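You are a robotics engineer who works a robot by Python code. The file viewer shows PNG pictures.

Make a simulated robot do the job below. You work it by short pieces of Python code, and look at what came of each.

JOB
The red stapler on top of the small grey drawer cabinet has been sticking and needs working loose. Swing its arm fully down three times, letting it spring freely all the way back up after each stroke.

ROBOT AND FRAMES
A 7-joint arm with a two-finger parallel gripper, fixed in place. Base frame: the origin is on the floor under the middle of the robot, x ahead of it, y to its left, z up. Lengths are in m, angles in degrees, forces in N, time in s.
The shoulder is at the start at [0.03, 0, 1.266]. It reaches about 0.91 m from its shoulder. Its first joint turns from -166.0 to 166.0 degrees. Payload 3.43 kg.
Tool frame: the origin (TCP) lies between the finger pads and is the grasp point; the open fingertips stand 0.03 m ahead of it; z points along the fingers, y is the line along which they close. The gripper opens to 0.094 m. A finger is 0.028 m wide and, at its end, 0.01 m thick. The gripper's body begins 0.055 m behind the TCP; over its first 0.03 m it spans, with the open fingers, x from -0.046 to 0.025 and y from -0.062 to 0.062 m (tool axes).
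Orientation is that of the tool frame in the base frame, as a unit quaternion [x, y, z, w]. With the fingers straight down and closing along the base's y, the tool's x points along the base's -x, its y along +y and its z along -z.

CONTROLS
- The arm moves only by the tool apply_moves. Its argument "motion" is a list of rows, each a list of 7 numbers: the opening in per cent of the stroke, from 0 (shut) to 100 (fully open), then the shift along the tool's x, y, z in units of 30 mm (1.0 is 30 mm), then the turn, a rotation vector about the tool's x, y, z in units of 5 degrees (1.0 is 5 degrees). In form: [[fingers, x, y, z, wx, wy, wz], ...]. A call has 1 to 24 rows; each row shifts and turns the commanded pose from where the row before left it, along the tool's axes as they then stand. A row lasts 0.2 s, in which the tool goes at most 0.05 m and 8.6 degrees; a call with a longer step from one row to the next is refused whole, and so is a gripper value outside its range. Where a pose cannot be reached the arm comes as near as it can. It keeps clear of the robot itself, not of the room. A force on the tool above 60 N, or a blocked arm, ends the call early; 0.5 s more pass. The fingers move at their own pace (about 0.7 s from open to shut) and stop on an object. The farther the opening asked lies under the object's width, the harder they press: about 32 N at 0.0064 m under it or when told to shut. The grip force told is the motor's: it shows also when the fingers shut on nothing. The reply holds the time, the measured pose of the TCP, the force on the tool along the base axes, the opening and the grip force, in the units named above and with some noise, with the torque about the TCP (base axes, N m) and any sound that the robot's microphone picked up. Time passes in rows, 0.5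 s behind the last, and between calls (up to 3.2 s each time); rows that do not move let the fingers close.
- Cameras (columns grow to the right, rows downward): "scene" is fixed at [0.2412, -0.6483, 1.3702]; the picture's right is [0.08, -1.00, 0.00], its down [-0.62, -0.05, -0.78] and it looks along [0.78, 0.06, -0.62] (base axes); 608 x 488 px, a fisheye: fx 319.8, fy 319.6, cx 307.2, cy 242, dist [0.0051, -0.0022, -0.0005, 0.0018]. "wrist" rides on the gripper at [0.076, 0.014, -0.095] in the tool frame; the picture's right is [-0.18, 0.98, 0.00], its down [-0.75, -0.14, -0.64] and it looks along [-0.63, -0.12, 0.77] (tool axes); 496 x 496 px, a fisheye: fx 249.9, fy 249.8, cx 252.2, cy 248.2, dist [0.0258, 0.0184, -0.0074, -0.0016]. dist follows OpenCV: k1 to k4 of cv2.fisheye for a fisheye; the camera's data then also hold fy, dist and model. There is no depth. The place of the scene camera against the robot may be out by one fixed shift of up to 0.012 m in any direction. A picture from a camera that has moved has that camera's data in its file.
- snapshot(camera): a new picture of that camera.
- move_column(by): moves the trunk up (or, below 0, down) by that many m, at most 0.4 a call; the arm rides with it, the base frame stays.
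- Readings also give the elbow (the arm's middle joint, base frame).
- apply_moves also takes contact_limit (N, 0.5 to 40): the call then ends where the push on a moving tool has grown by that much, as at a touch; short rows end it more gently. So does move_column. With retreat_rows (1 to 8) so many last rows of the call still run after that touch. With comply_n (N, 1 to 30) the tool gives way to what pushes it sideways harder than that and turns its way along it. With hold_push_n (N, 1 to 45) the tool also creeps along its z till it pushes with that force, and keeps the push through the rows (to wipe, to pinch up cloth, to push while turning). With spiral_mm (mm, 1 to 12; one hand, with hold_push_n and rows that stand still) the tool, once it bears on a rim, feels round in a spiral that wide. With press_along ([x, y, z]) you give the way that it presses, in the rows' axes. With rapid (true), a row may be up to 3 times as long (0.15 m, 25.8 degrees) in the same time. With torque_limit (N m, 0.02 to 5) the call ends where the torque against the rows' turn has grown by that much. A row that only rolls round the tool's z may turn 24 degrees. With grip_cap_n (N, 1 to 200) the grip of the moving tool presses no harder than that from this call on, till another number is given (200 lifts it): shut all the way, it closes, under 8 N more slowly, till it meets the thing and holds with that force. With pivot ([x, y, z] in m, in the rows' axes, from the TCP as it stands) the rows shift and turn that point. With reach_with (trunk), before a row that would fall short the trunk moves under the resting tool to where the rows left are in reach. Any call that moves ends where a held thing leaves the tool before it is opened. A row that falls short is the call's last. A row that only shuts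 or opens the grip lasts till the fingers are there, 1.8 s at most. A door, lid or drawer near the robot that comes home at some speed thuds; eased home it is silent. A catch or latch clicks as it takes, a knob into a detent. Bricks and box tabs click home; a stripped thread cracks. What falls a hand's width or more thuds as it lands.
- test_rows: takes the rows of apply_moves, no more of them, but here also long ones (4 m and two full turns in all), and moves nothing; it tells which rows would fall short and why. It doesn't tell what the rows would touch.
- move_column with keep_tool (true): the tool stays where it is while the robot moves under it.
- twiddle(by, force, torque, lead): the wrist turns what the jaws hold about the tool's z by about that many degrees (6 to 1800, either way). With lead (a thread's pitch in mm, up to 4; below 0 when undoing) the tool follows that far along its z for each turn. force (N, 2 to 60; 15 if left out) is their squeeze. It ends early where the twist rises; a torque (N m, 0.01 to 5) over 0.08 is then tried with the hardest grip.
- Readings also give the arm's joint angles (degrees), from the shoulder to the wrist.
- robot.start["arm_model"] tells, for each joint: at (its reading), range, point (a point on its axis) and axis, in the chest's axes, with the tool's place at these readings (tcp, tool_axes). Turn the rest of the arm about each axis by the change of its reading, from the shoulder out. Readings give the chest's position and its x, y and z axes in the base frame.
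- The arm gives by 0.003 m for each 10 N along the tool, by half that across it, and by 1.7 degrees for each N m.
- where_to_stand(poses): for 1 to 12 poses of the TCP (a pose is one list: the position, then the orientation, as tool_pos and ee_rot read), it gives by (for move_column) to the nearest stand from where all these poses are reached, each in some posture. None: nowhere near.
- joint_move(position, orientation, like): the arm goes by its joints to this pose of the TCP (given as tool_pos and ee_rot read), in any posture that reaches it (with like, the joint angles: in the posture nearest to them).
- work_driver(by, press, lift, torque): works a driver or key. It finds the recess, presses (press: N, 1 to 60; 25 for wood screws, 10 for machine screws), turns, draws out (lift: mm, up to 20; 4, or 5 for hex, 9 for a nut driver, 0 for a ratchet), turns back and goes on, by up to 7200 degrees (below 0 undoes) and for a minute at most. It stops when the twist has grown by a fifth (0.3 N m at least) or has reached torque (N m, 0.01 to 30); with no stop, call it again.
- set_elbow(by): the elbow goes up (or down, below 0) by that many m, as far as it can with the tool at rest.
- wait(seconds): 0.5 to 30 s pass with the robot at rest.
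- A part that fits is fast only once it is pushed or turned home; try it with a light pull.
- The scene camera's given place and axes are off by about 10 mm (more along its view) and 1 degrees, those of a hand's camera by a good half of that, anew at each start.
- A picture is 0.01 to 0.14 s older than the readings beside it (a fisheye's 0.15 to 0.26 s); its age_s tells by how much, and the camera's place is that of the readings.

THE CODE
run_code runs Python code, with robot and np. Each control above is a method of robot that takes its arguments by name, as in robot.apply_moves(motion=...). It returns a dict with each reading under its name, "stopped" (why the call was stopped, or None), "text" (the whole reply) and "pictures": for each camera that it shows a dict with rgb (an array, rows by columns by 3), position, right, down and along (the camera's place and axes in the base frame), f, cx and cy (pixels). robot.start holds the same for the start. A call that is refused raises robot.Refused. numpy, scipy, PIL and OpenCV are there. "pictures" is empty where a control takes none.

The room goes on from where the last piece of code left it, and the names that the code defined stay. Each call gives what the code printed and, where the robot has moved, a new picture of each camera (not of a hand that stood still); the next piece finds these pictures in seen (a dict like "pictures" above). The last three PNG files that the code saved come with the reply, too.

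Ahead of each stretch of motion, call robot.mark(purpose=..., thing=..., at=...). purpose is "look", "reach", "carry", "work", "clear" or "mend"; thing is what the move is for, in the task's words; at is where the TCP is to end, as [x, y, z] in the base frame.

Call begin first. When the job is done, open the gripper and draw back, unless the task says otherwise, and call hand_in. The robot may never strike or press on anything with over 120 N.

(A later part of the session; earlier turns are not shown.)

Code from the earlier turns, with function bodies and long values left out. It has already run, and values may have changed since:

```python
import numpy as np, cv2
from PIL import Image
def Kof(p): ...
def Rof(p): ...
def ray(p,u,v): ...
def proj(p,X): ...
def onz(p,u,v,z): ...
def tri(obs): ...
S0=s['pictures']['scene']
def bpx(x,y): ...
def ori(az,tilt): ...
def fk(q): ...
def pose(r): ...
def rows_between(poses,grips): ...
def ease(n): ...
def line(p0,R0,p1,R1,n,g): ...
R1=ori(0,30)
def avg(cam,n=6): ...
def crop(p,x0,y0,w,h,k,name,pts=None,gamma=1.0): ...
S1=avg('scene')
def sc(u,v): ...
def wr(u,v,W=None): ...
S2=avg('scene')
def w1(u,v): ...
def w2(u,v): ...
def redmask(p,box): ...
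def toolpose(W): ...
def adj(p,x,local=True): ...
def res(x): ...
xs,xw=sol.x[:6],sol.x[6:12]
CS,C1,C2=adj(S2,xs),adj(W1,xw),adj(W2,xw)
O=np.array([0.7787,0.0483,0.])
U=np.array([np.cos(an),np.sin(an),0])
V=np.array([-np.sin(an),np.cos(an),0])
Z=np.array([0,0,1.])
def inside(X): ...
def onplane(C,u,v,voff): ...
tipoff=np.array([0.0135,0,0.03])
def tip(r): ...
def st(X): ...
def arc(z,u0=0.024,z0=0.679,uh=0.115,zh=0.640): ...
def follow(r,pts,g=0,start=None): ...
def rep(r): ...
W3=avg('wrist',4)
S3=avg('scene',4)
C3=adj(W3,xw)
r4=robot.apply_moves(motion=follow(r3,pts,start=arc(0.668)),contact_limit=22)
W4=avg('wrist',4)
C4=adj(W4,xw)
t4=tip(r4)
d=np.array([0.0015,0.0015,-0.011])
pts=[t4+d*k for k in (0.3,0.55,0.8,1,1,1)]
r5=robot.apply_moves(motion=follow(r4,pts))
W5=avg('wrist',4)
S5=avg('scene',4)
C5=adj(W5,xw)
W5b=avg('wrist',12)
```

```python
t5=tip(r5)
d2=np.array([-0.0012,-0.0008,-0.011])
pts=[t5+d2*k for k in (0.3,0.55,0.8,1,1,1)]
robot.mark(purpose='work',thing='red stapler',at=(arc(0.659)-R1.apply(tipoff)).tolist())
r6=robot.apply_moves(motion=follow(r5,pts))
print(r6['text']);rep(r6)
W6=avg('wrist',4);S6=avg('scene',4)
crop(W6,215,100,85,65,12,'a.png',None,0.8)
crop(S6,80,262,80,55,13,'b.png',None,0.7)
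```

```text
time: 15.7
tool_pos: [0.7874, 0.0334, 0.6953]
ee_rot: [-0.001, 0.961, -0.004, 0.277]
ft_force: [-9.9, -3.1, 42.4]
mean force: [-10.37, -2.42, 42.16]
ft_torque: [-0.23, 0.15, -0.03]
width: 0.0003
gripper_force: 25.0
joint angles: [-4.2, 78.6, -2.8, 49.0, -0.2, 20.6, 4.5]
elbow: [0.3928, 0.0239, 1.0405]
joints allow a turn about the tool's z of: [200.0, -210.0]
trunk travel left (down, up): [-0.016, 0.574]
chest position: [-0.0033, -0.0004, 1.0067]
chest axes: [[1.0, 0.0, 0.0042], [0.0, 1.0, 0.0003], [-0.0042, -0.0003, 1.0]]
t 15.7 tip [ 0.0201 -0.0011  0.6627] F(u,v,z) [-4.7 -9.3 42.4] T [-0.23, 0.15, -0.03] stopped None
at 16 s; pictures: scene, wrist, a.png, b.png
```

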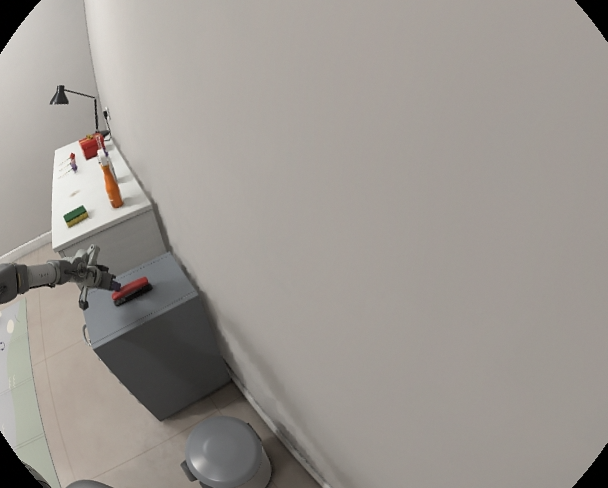

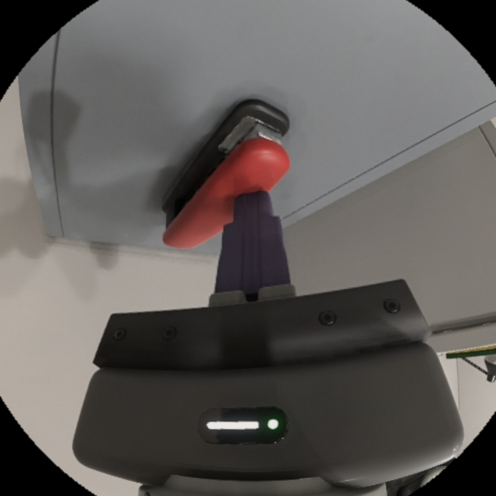

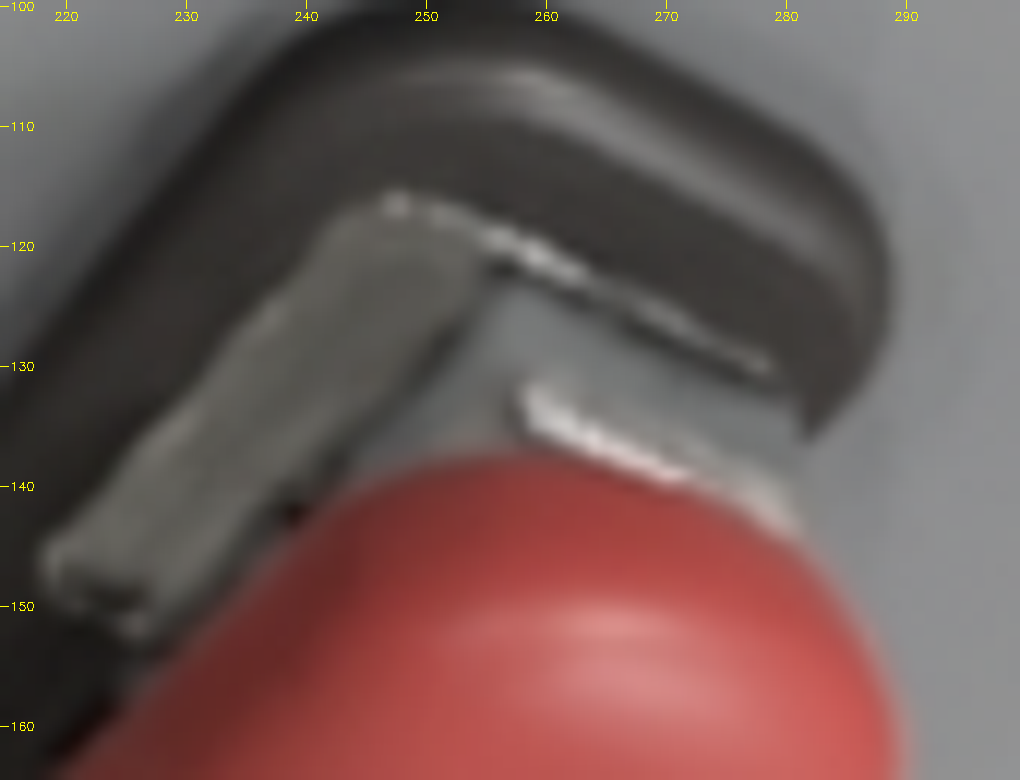

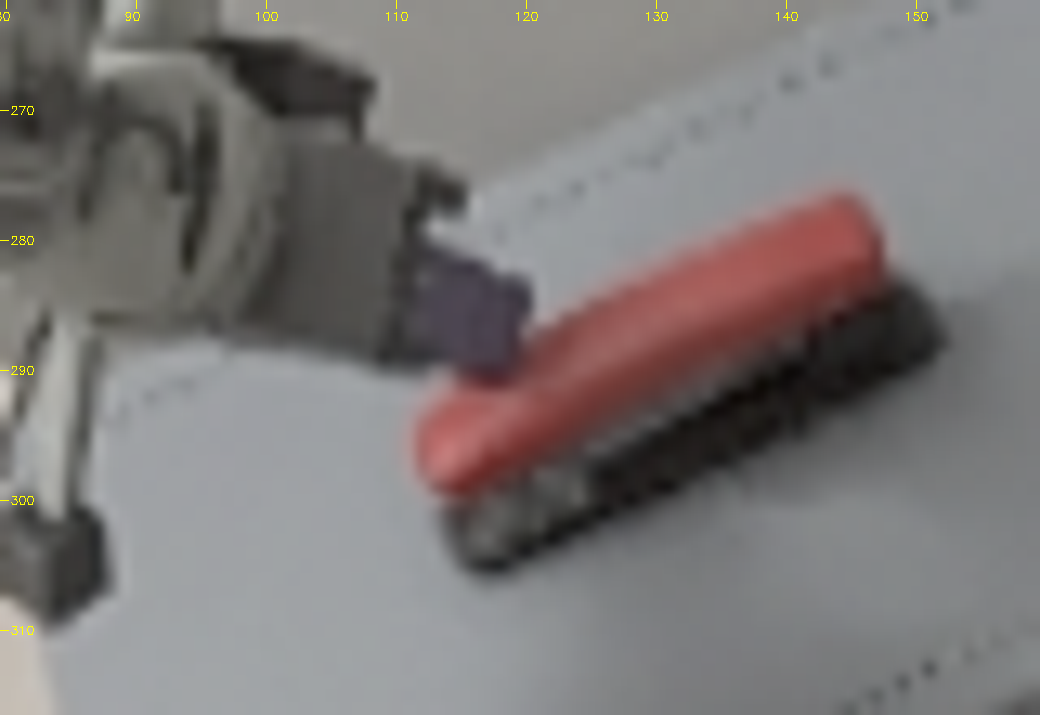

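```python
cmd=t4+d+d2
print(st(cmd))
top=O+0.0245*U+0.696*Z
pts=[O+0.0205*U-0.0015*V+0.660*Z,O+0.024*U-0.0005*V+0.683*Z,top]
robot.mark(purpose='work',thing='red stapler',at=(top-R1.apply(tipoff)).tolist())
r7=robot.apply_moves(motion=follow(r4,pts,start=cmd))
print(r7['text']);rep(r7)
W7=avg('wrist',4);S7=avg('scene',6)
C7=adj(W7,xw)
crop(W7,140,60,170,180,6,'a.png',None,0.7)
def sheet(ps,name):
    Image.fromarray(np.hstack([np.array(Image.fromarray((255*(p['rgb'][268:312,102:158]/255.)**0.7).astype(np.uint8)).resize((56*10,44*10),Image.BICUBIC)) for p in ps])).save(name)
sheet([S2,S7],'b.png')
def redstat(p):
    m=np.clip(redmask(p,(104,286,124,304))-0.15,0,None);yy,xx=np.indices(m.shape);return np.round([(m*xx).sum()/m.sum(),(m*yy).sum()/m.sum(),m.sum()],2)
print([redstat(p) for p in (S1,S2,S3,S6,S7)])
```

```text
[ 0.021  -0.0026  0.6417]
time: 16.8
tool_pos: [0.7927, 0.0327, 0.7269]
ee_rot: [-0.001, 0.963, -0.001, 0.269]
ft_force: [1.1, 0.7, -0.3]
ft_torque: [0.05, 0.02, -0.02]
width: 0.0003
gripper_force: 25.4
joint angles: [-3.7, 74.6, -2.1, 50.7, -0.1, 23.5, 3.8]
elbow: [0.391, 0.0247, 1.0658]
joints allow a turn about the tool's z of: [200.0, -210.0]
trunk travel left (down, up): [-0.016, 0.574]
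chest position: [-0.0004, -0.0009, 1.0051]
chest axes: [[1.0, 0.0003, -0.0004], [-0.0003, 1.0, 0.0], [0.0004, 0.0, 1.0]]
t 16.8 tip [0.0238 0.002  0.6942] F(u,v,z) [ 0.3  1.3 -0.3] T [0.05, 0.02, -0.02] stopped None
[array([117.31, 290.45,  67.75]), array([117.37, 290.38,  67.09]), array([117.92, 292.71,  60.91]), array([118.1 , 294.07,  64.95]), array([117.39, 290.25,  66.73])]
at 17 s; pictures: scene, wrist, a.png, b.png
```

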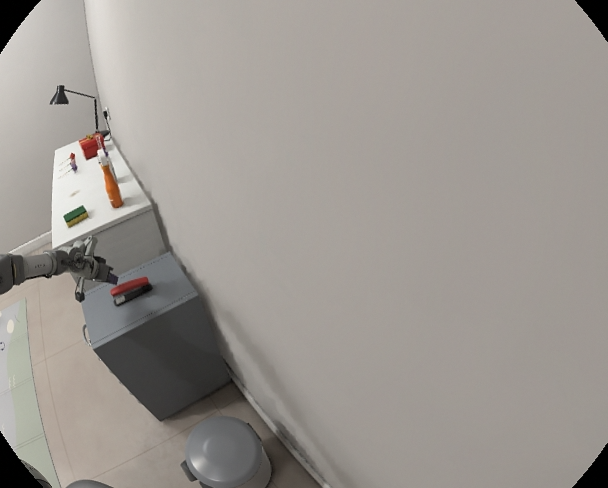

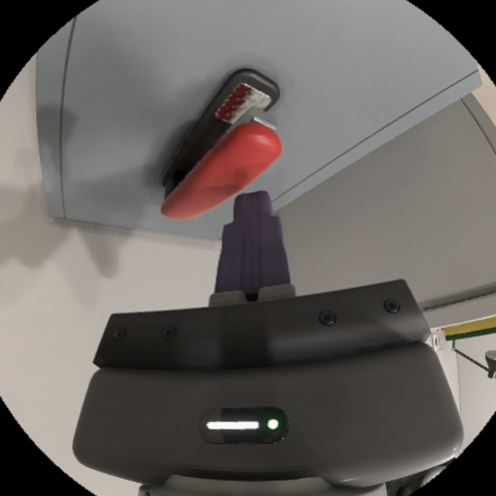

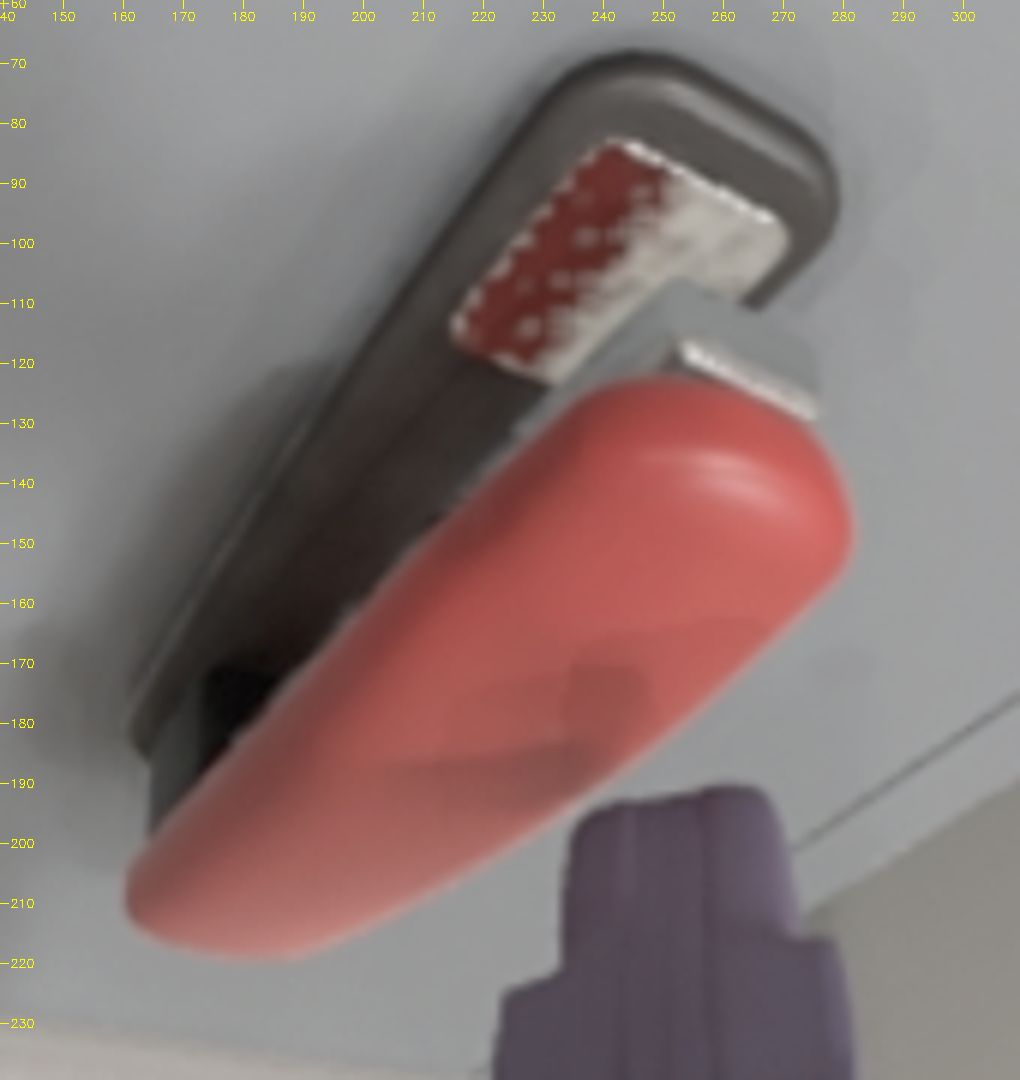

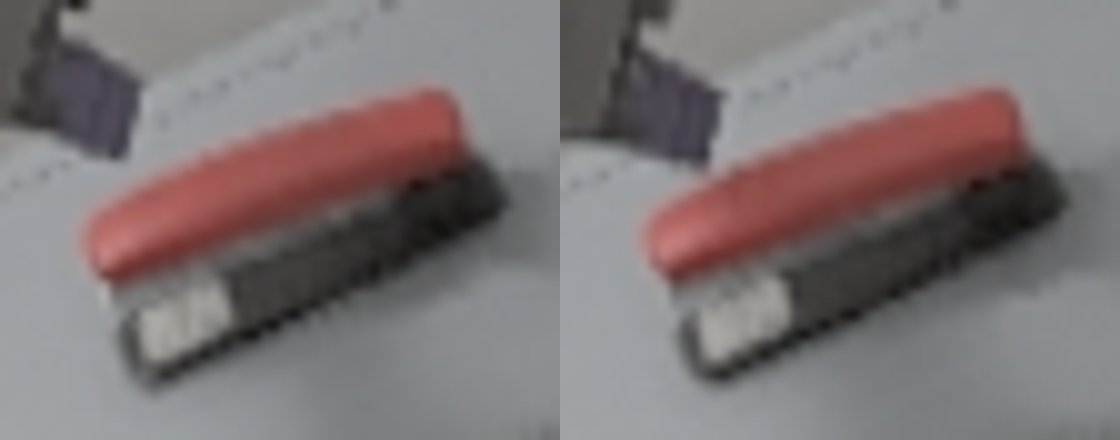

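```python
def S_(u,v,z): return O+u*U+v*V+z*Z
down=[S_(0.0243,-0.001,0.687),S_(0.0235,-0.0015,0.677),S_(0.0215,-0.002,0.667),S_(0.020,-0.0025,0.659),S_(0.0195,-0.003,0.653),S_(0.0192,-0.0033,0.650),S_(0.0192,-0.0033,0.650)]
up=[S_(0.021,-0.002,0.665),S_(0.024,-0.001,0.685),top]
def stroke(r,tag):
    robot.mark(purpose='work',thing='red stapler',at=(S_(0.021,-0.002,0.663)-R1.apply(tipoff)).tolist())
    a=robot.apply_moves(motion=follow(r,down,start=top));rep(a);print([l for l in a['text'].split('\n') if 'heard' in l])
    Wd=robot.snapshot(camera='wrist')['pictures']['wrist'];Sd=robot.snapshot(camera='scene')['pictures']['scene']
    return a,Wd,Sd
r8,W8,S8=stroke(r7,'2')
if tip(r8)[2]<0.6655 and r8['ft_force'][2]>12:
    robot.mark(purpose='work',thing='red stapler',at=(top-R1.apply(tipoff)).tolist())
    r9=robot.apply_moves(motion=follow(r8,up,start=down[-1]));rep(r9)
    S9=avg('scene',4);print([redstat(p) for p in (S2,S6,S8,S9)]);sheet([S8,S9],'b.png')
crop(W8,215,100,85,65,12,'a.png',None,0.8)
```

```text
t 18.3 tip [0.0189 0.0004 0.6635] F(u,v,z) [-1.4 -3.7 26.7] T [-0.17, 0.0, -0.04] stopped None
['heard: thud']
t 19.5 tip [0.0235 0.0024 0.6938] F(u,v,z) [0.5 0.1 0.2] T [0.02, 0.02, -0.01] stopped None
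[array([117.37, 290.38,  67.09]), array([118.1 , 294.07,  64.95]), array([118.2 , 293.94,  65.95]), array([117.39, 290.21,  66.23])]
at 20 s; pictures: scene, wrist, b.png, a.png
```

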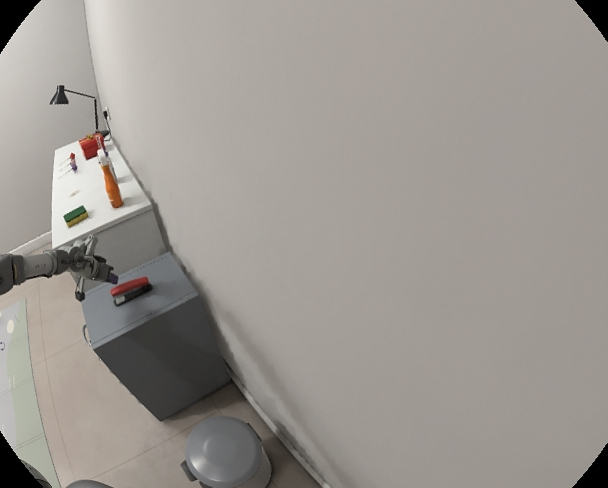

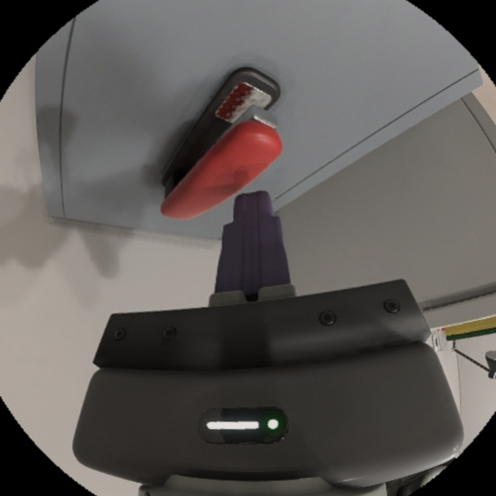

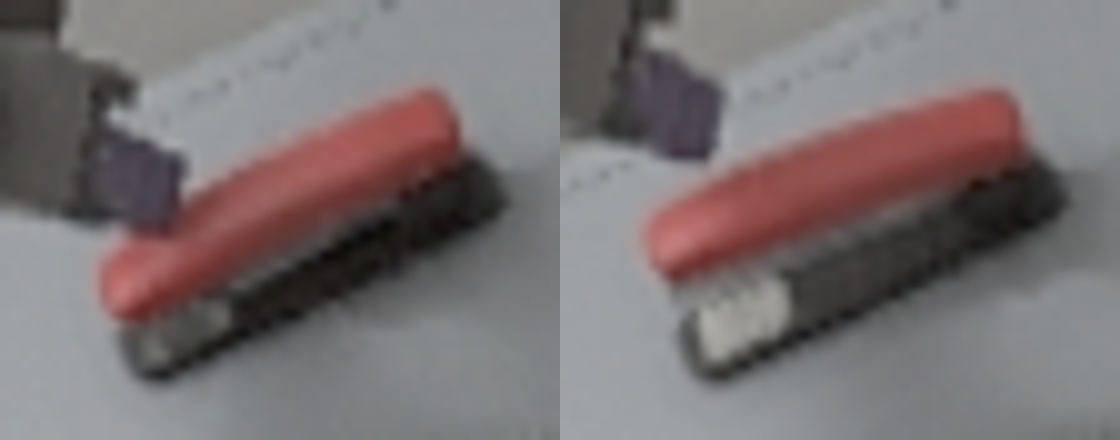

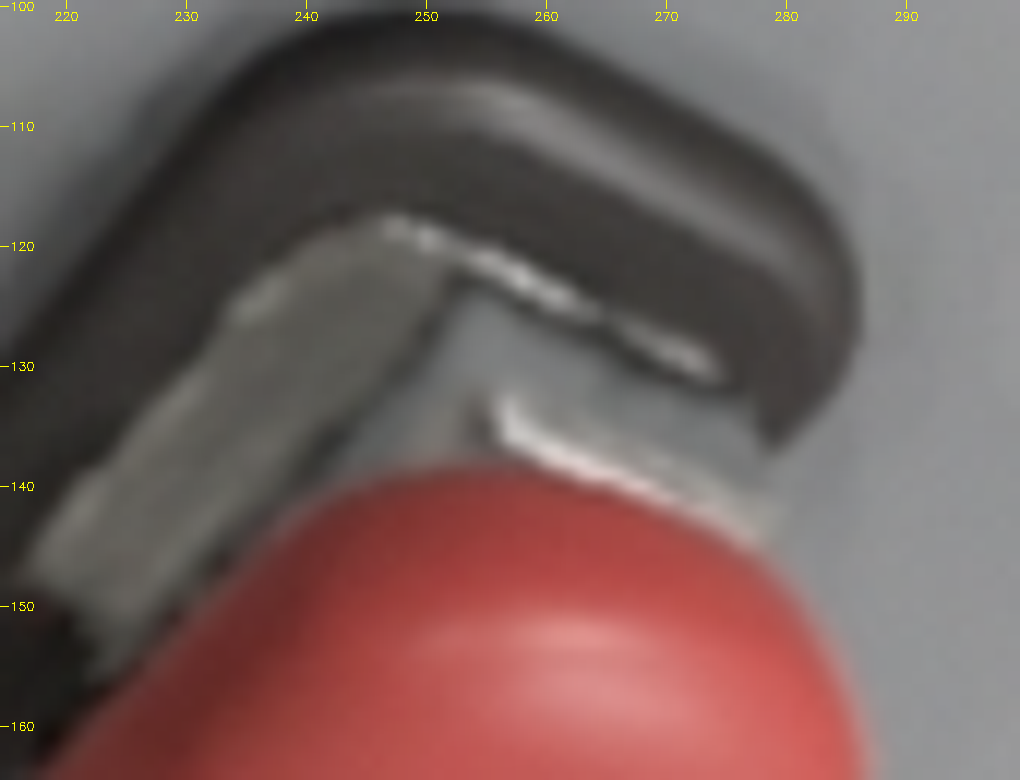

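```python
r10,W10,S10=stroke(r9,'3')
if tip(r10)[2]<0.6655 and r10['ft_force'][2]>12:
    end=top+np.array([-0.11,-0.03,0.115])
    pts=up[:2]+[top+[-0.002,0,0.012],top+[-0.016,-0.004,0.042],top+[-0.042,-0.011,0.070],top+[-0.072,-0.02,0.094],top+[-0.097,-0.027,0.109],end]
    rows=follow(r10,pts,start=down[-1])
    for row in rows[4:]: row[0]=100.
    robot.mark(purpose='clear',thing='red stapler',at=(end-R1.apply(tipoff)).tolist())
    r11=robot.apply_moves(motion=rows);print(r11['text'])
    S11=avg('scene',6);print([redstat(p) for p in (S2,S6,S10,S11)]);sheet([S10,S11],'b.png')
    sheet([S0,S11],'c.png')
crop(W10,215,100,85,65,12,'a.png',None,0.8)
```

```text
t 21.0 tip [0.019  0.0026 0.6634] F(u,v,z) [-1.6  1.7 24.4] T [-0.07, -0.09, 0.04] stopped None
['heard: thud']
time: 23.1
tool_pos: [0.6886, 0.0044, 0.8438]
ee_rot: [-0.001, 0.963, -0.003, 0.269]
ft_force: [-0.7, -0.1, 0.1]
ft_torque: [-0.03, 0.0, -0.03]
width: 0.094
gripper_force: 0.1
joint angles: [-0.8, 46.2, -0.4, 89.0, -0.5, 13.6, 0.8]
elbow: [0.3178, 0.0057, 1.2319]
joints allow a turn about the tool's z of: [220.0, -220.0]
trunk travel left (down, up): [-0.016, 0.574]
chest position: [-0.0006, 0.0004, 1.0059]
chest axes: [[1.0, 0.0, -0.0003], [0.0, 1.0, 0.0], [0.0003, 0.0, 1.0]]
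[array([117.37, 290.38,  67.09]), array([118.1 , 294.07,  64.95]), array([118.25, 293.82,  65.62]), array([117.33, 290.32,  66.07])]
at 23 s; pictures: scene, wrist, b.png, c.png, a.png
```

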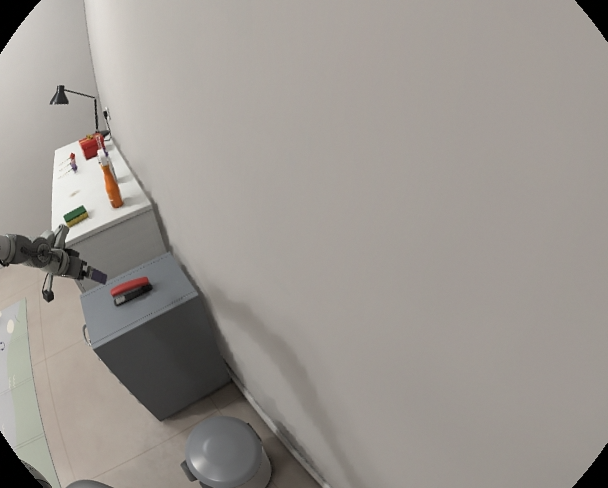

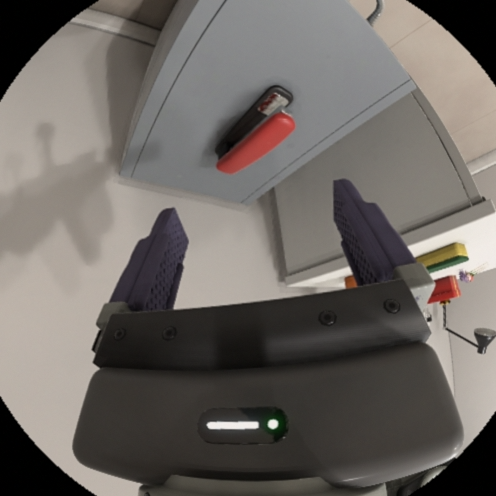

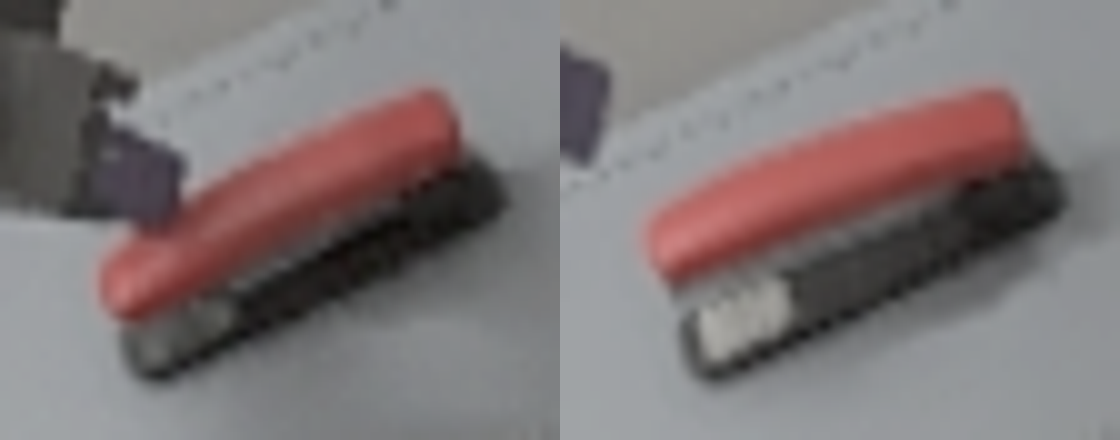

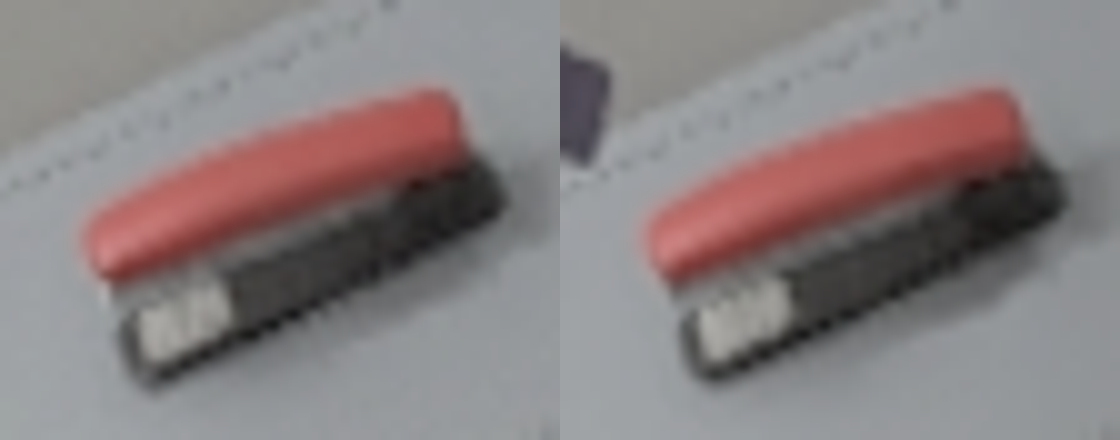

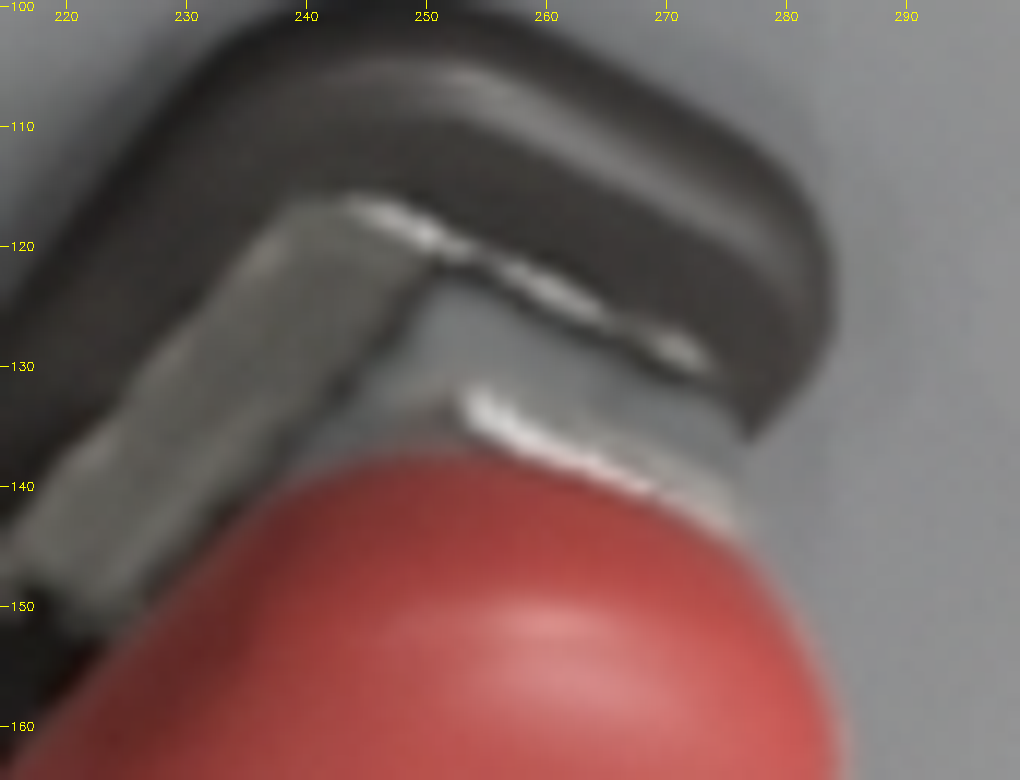

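Request:
hand_in()

```text
Handed in.
```

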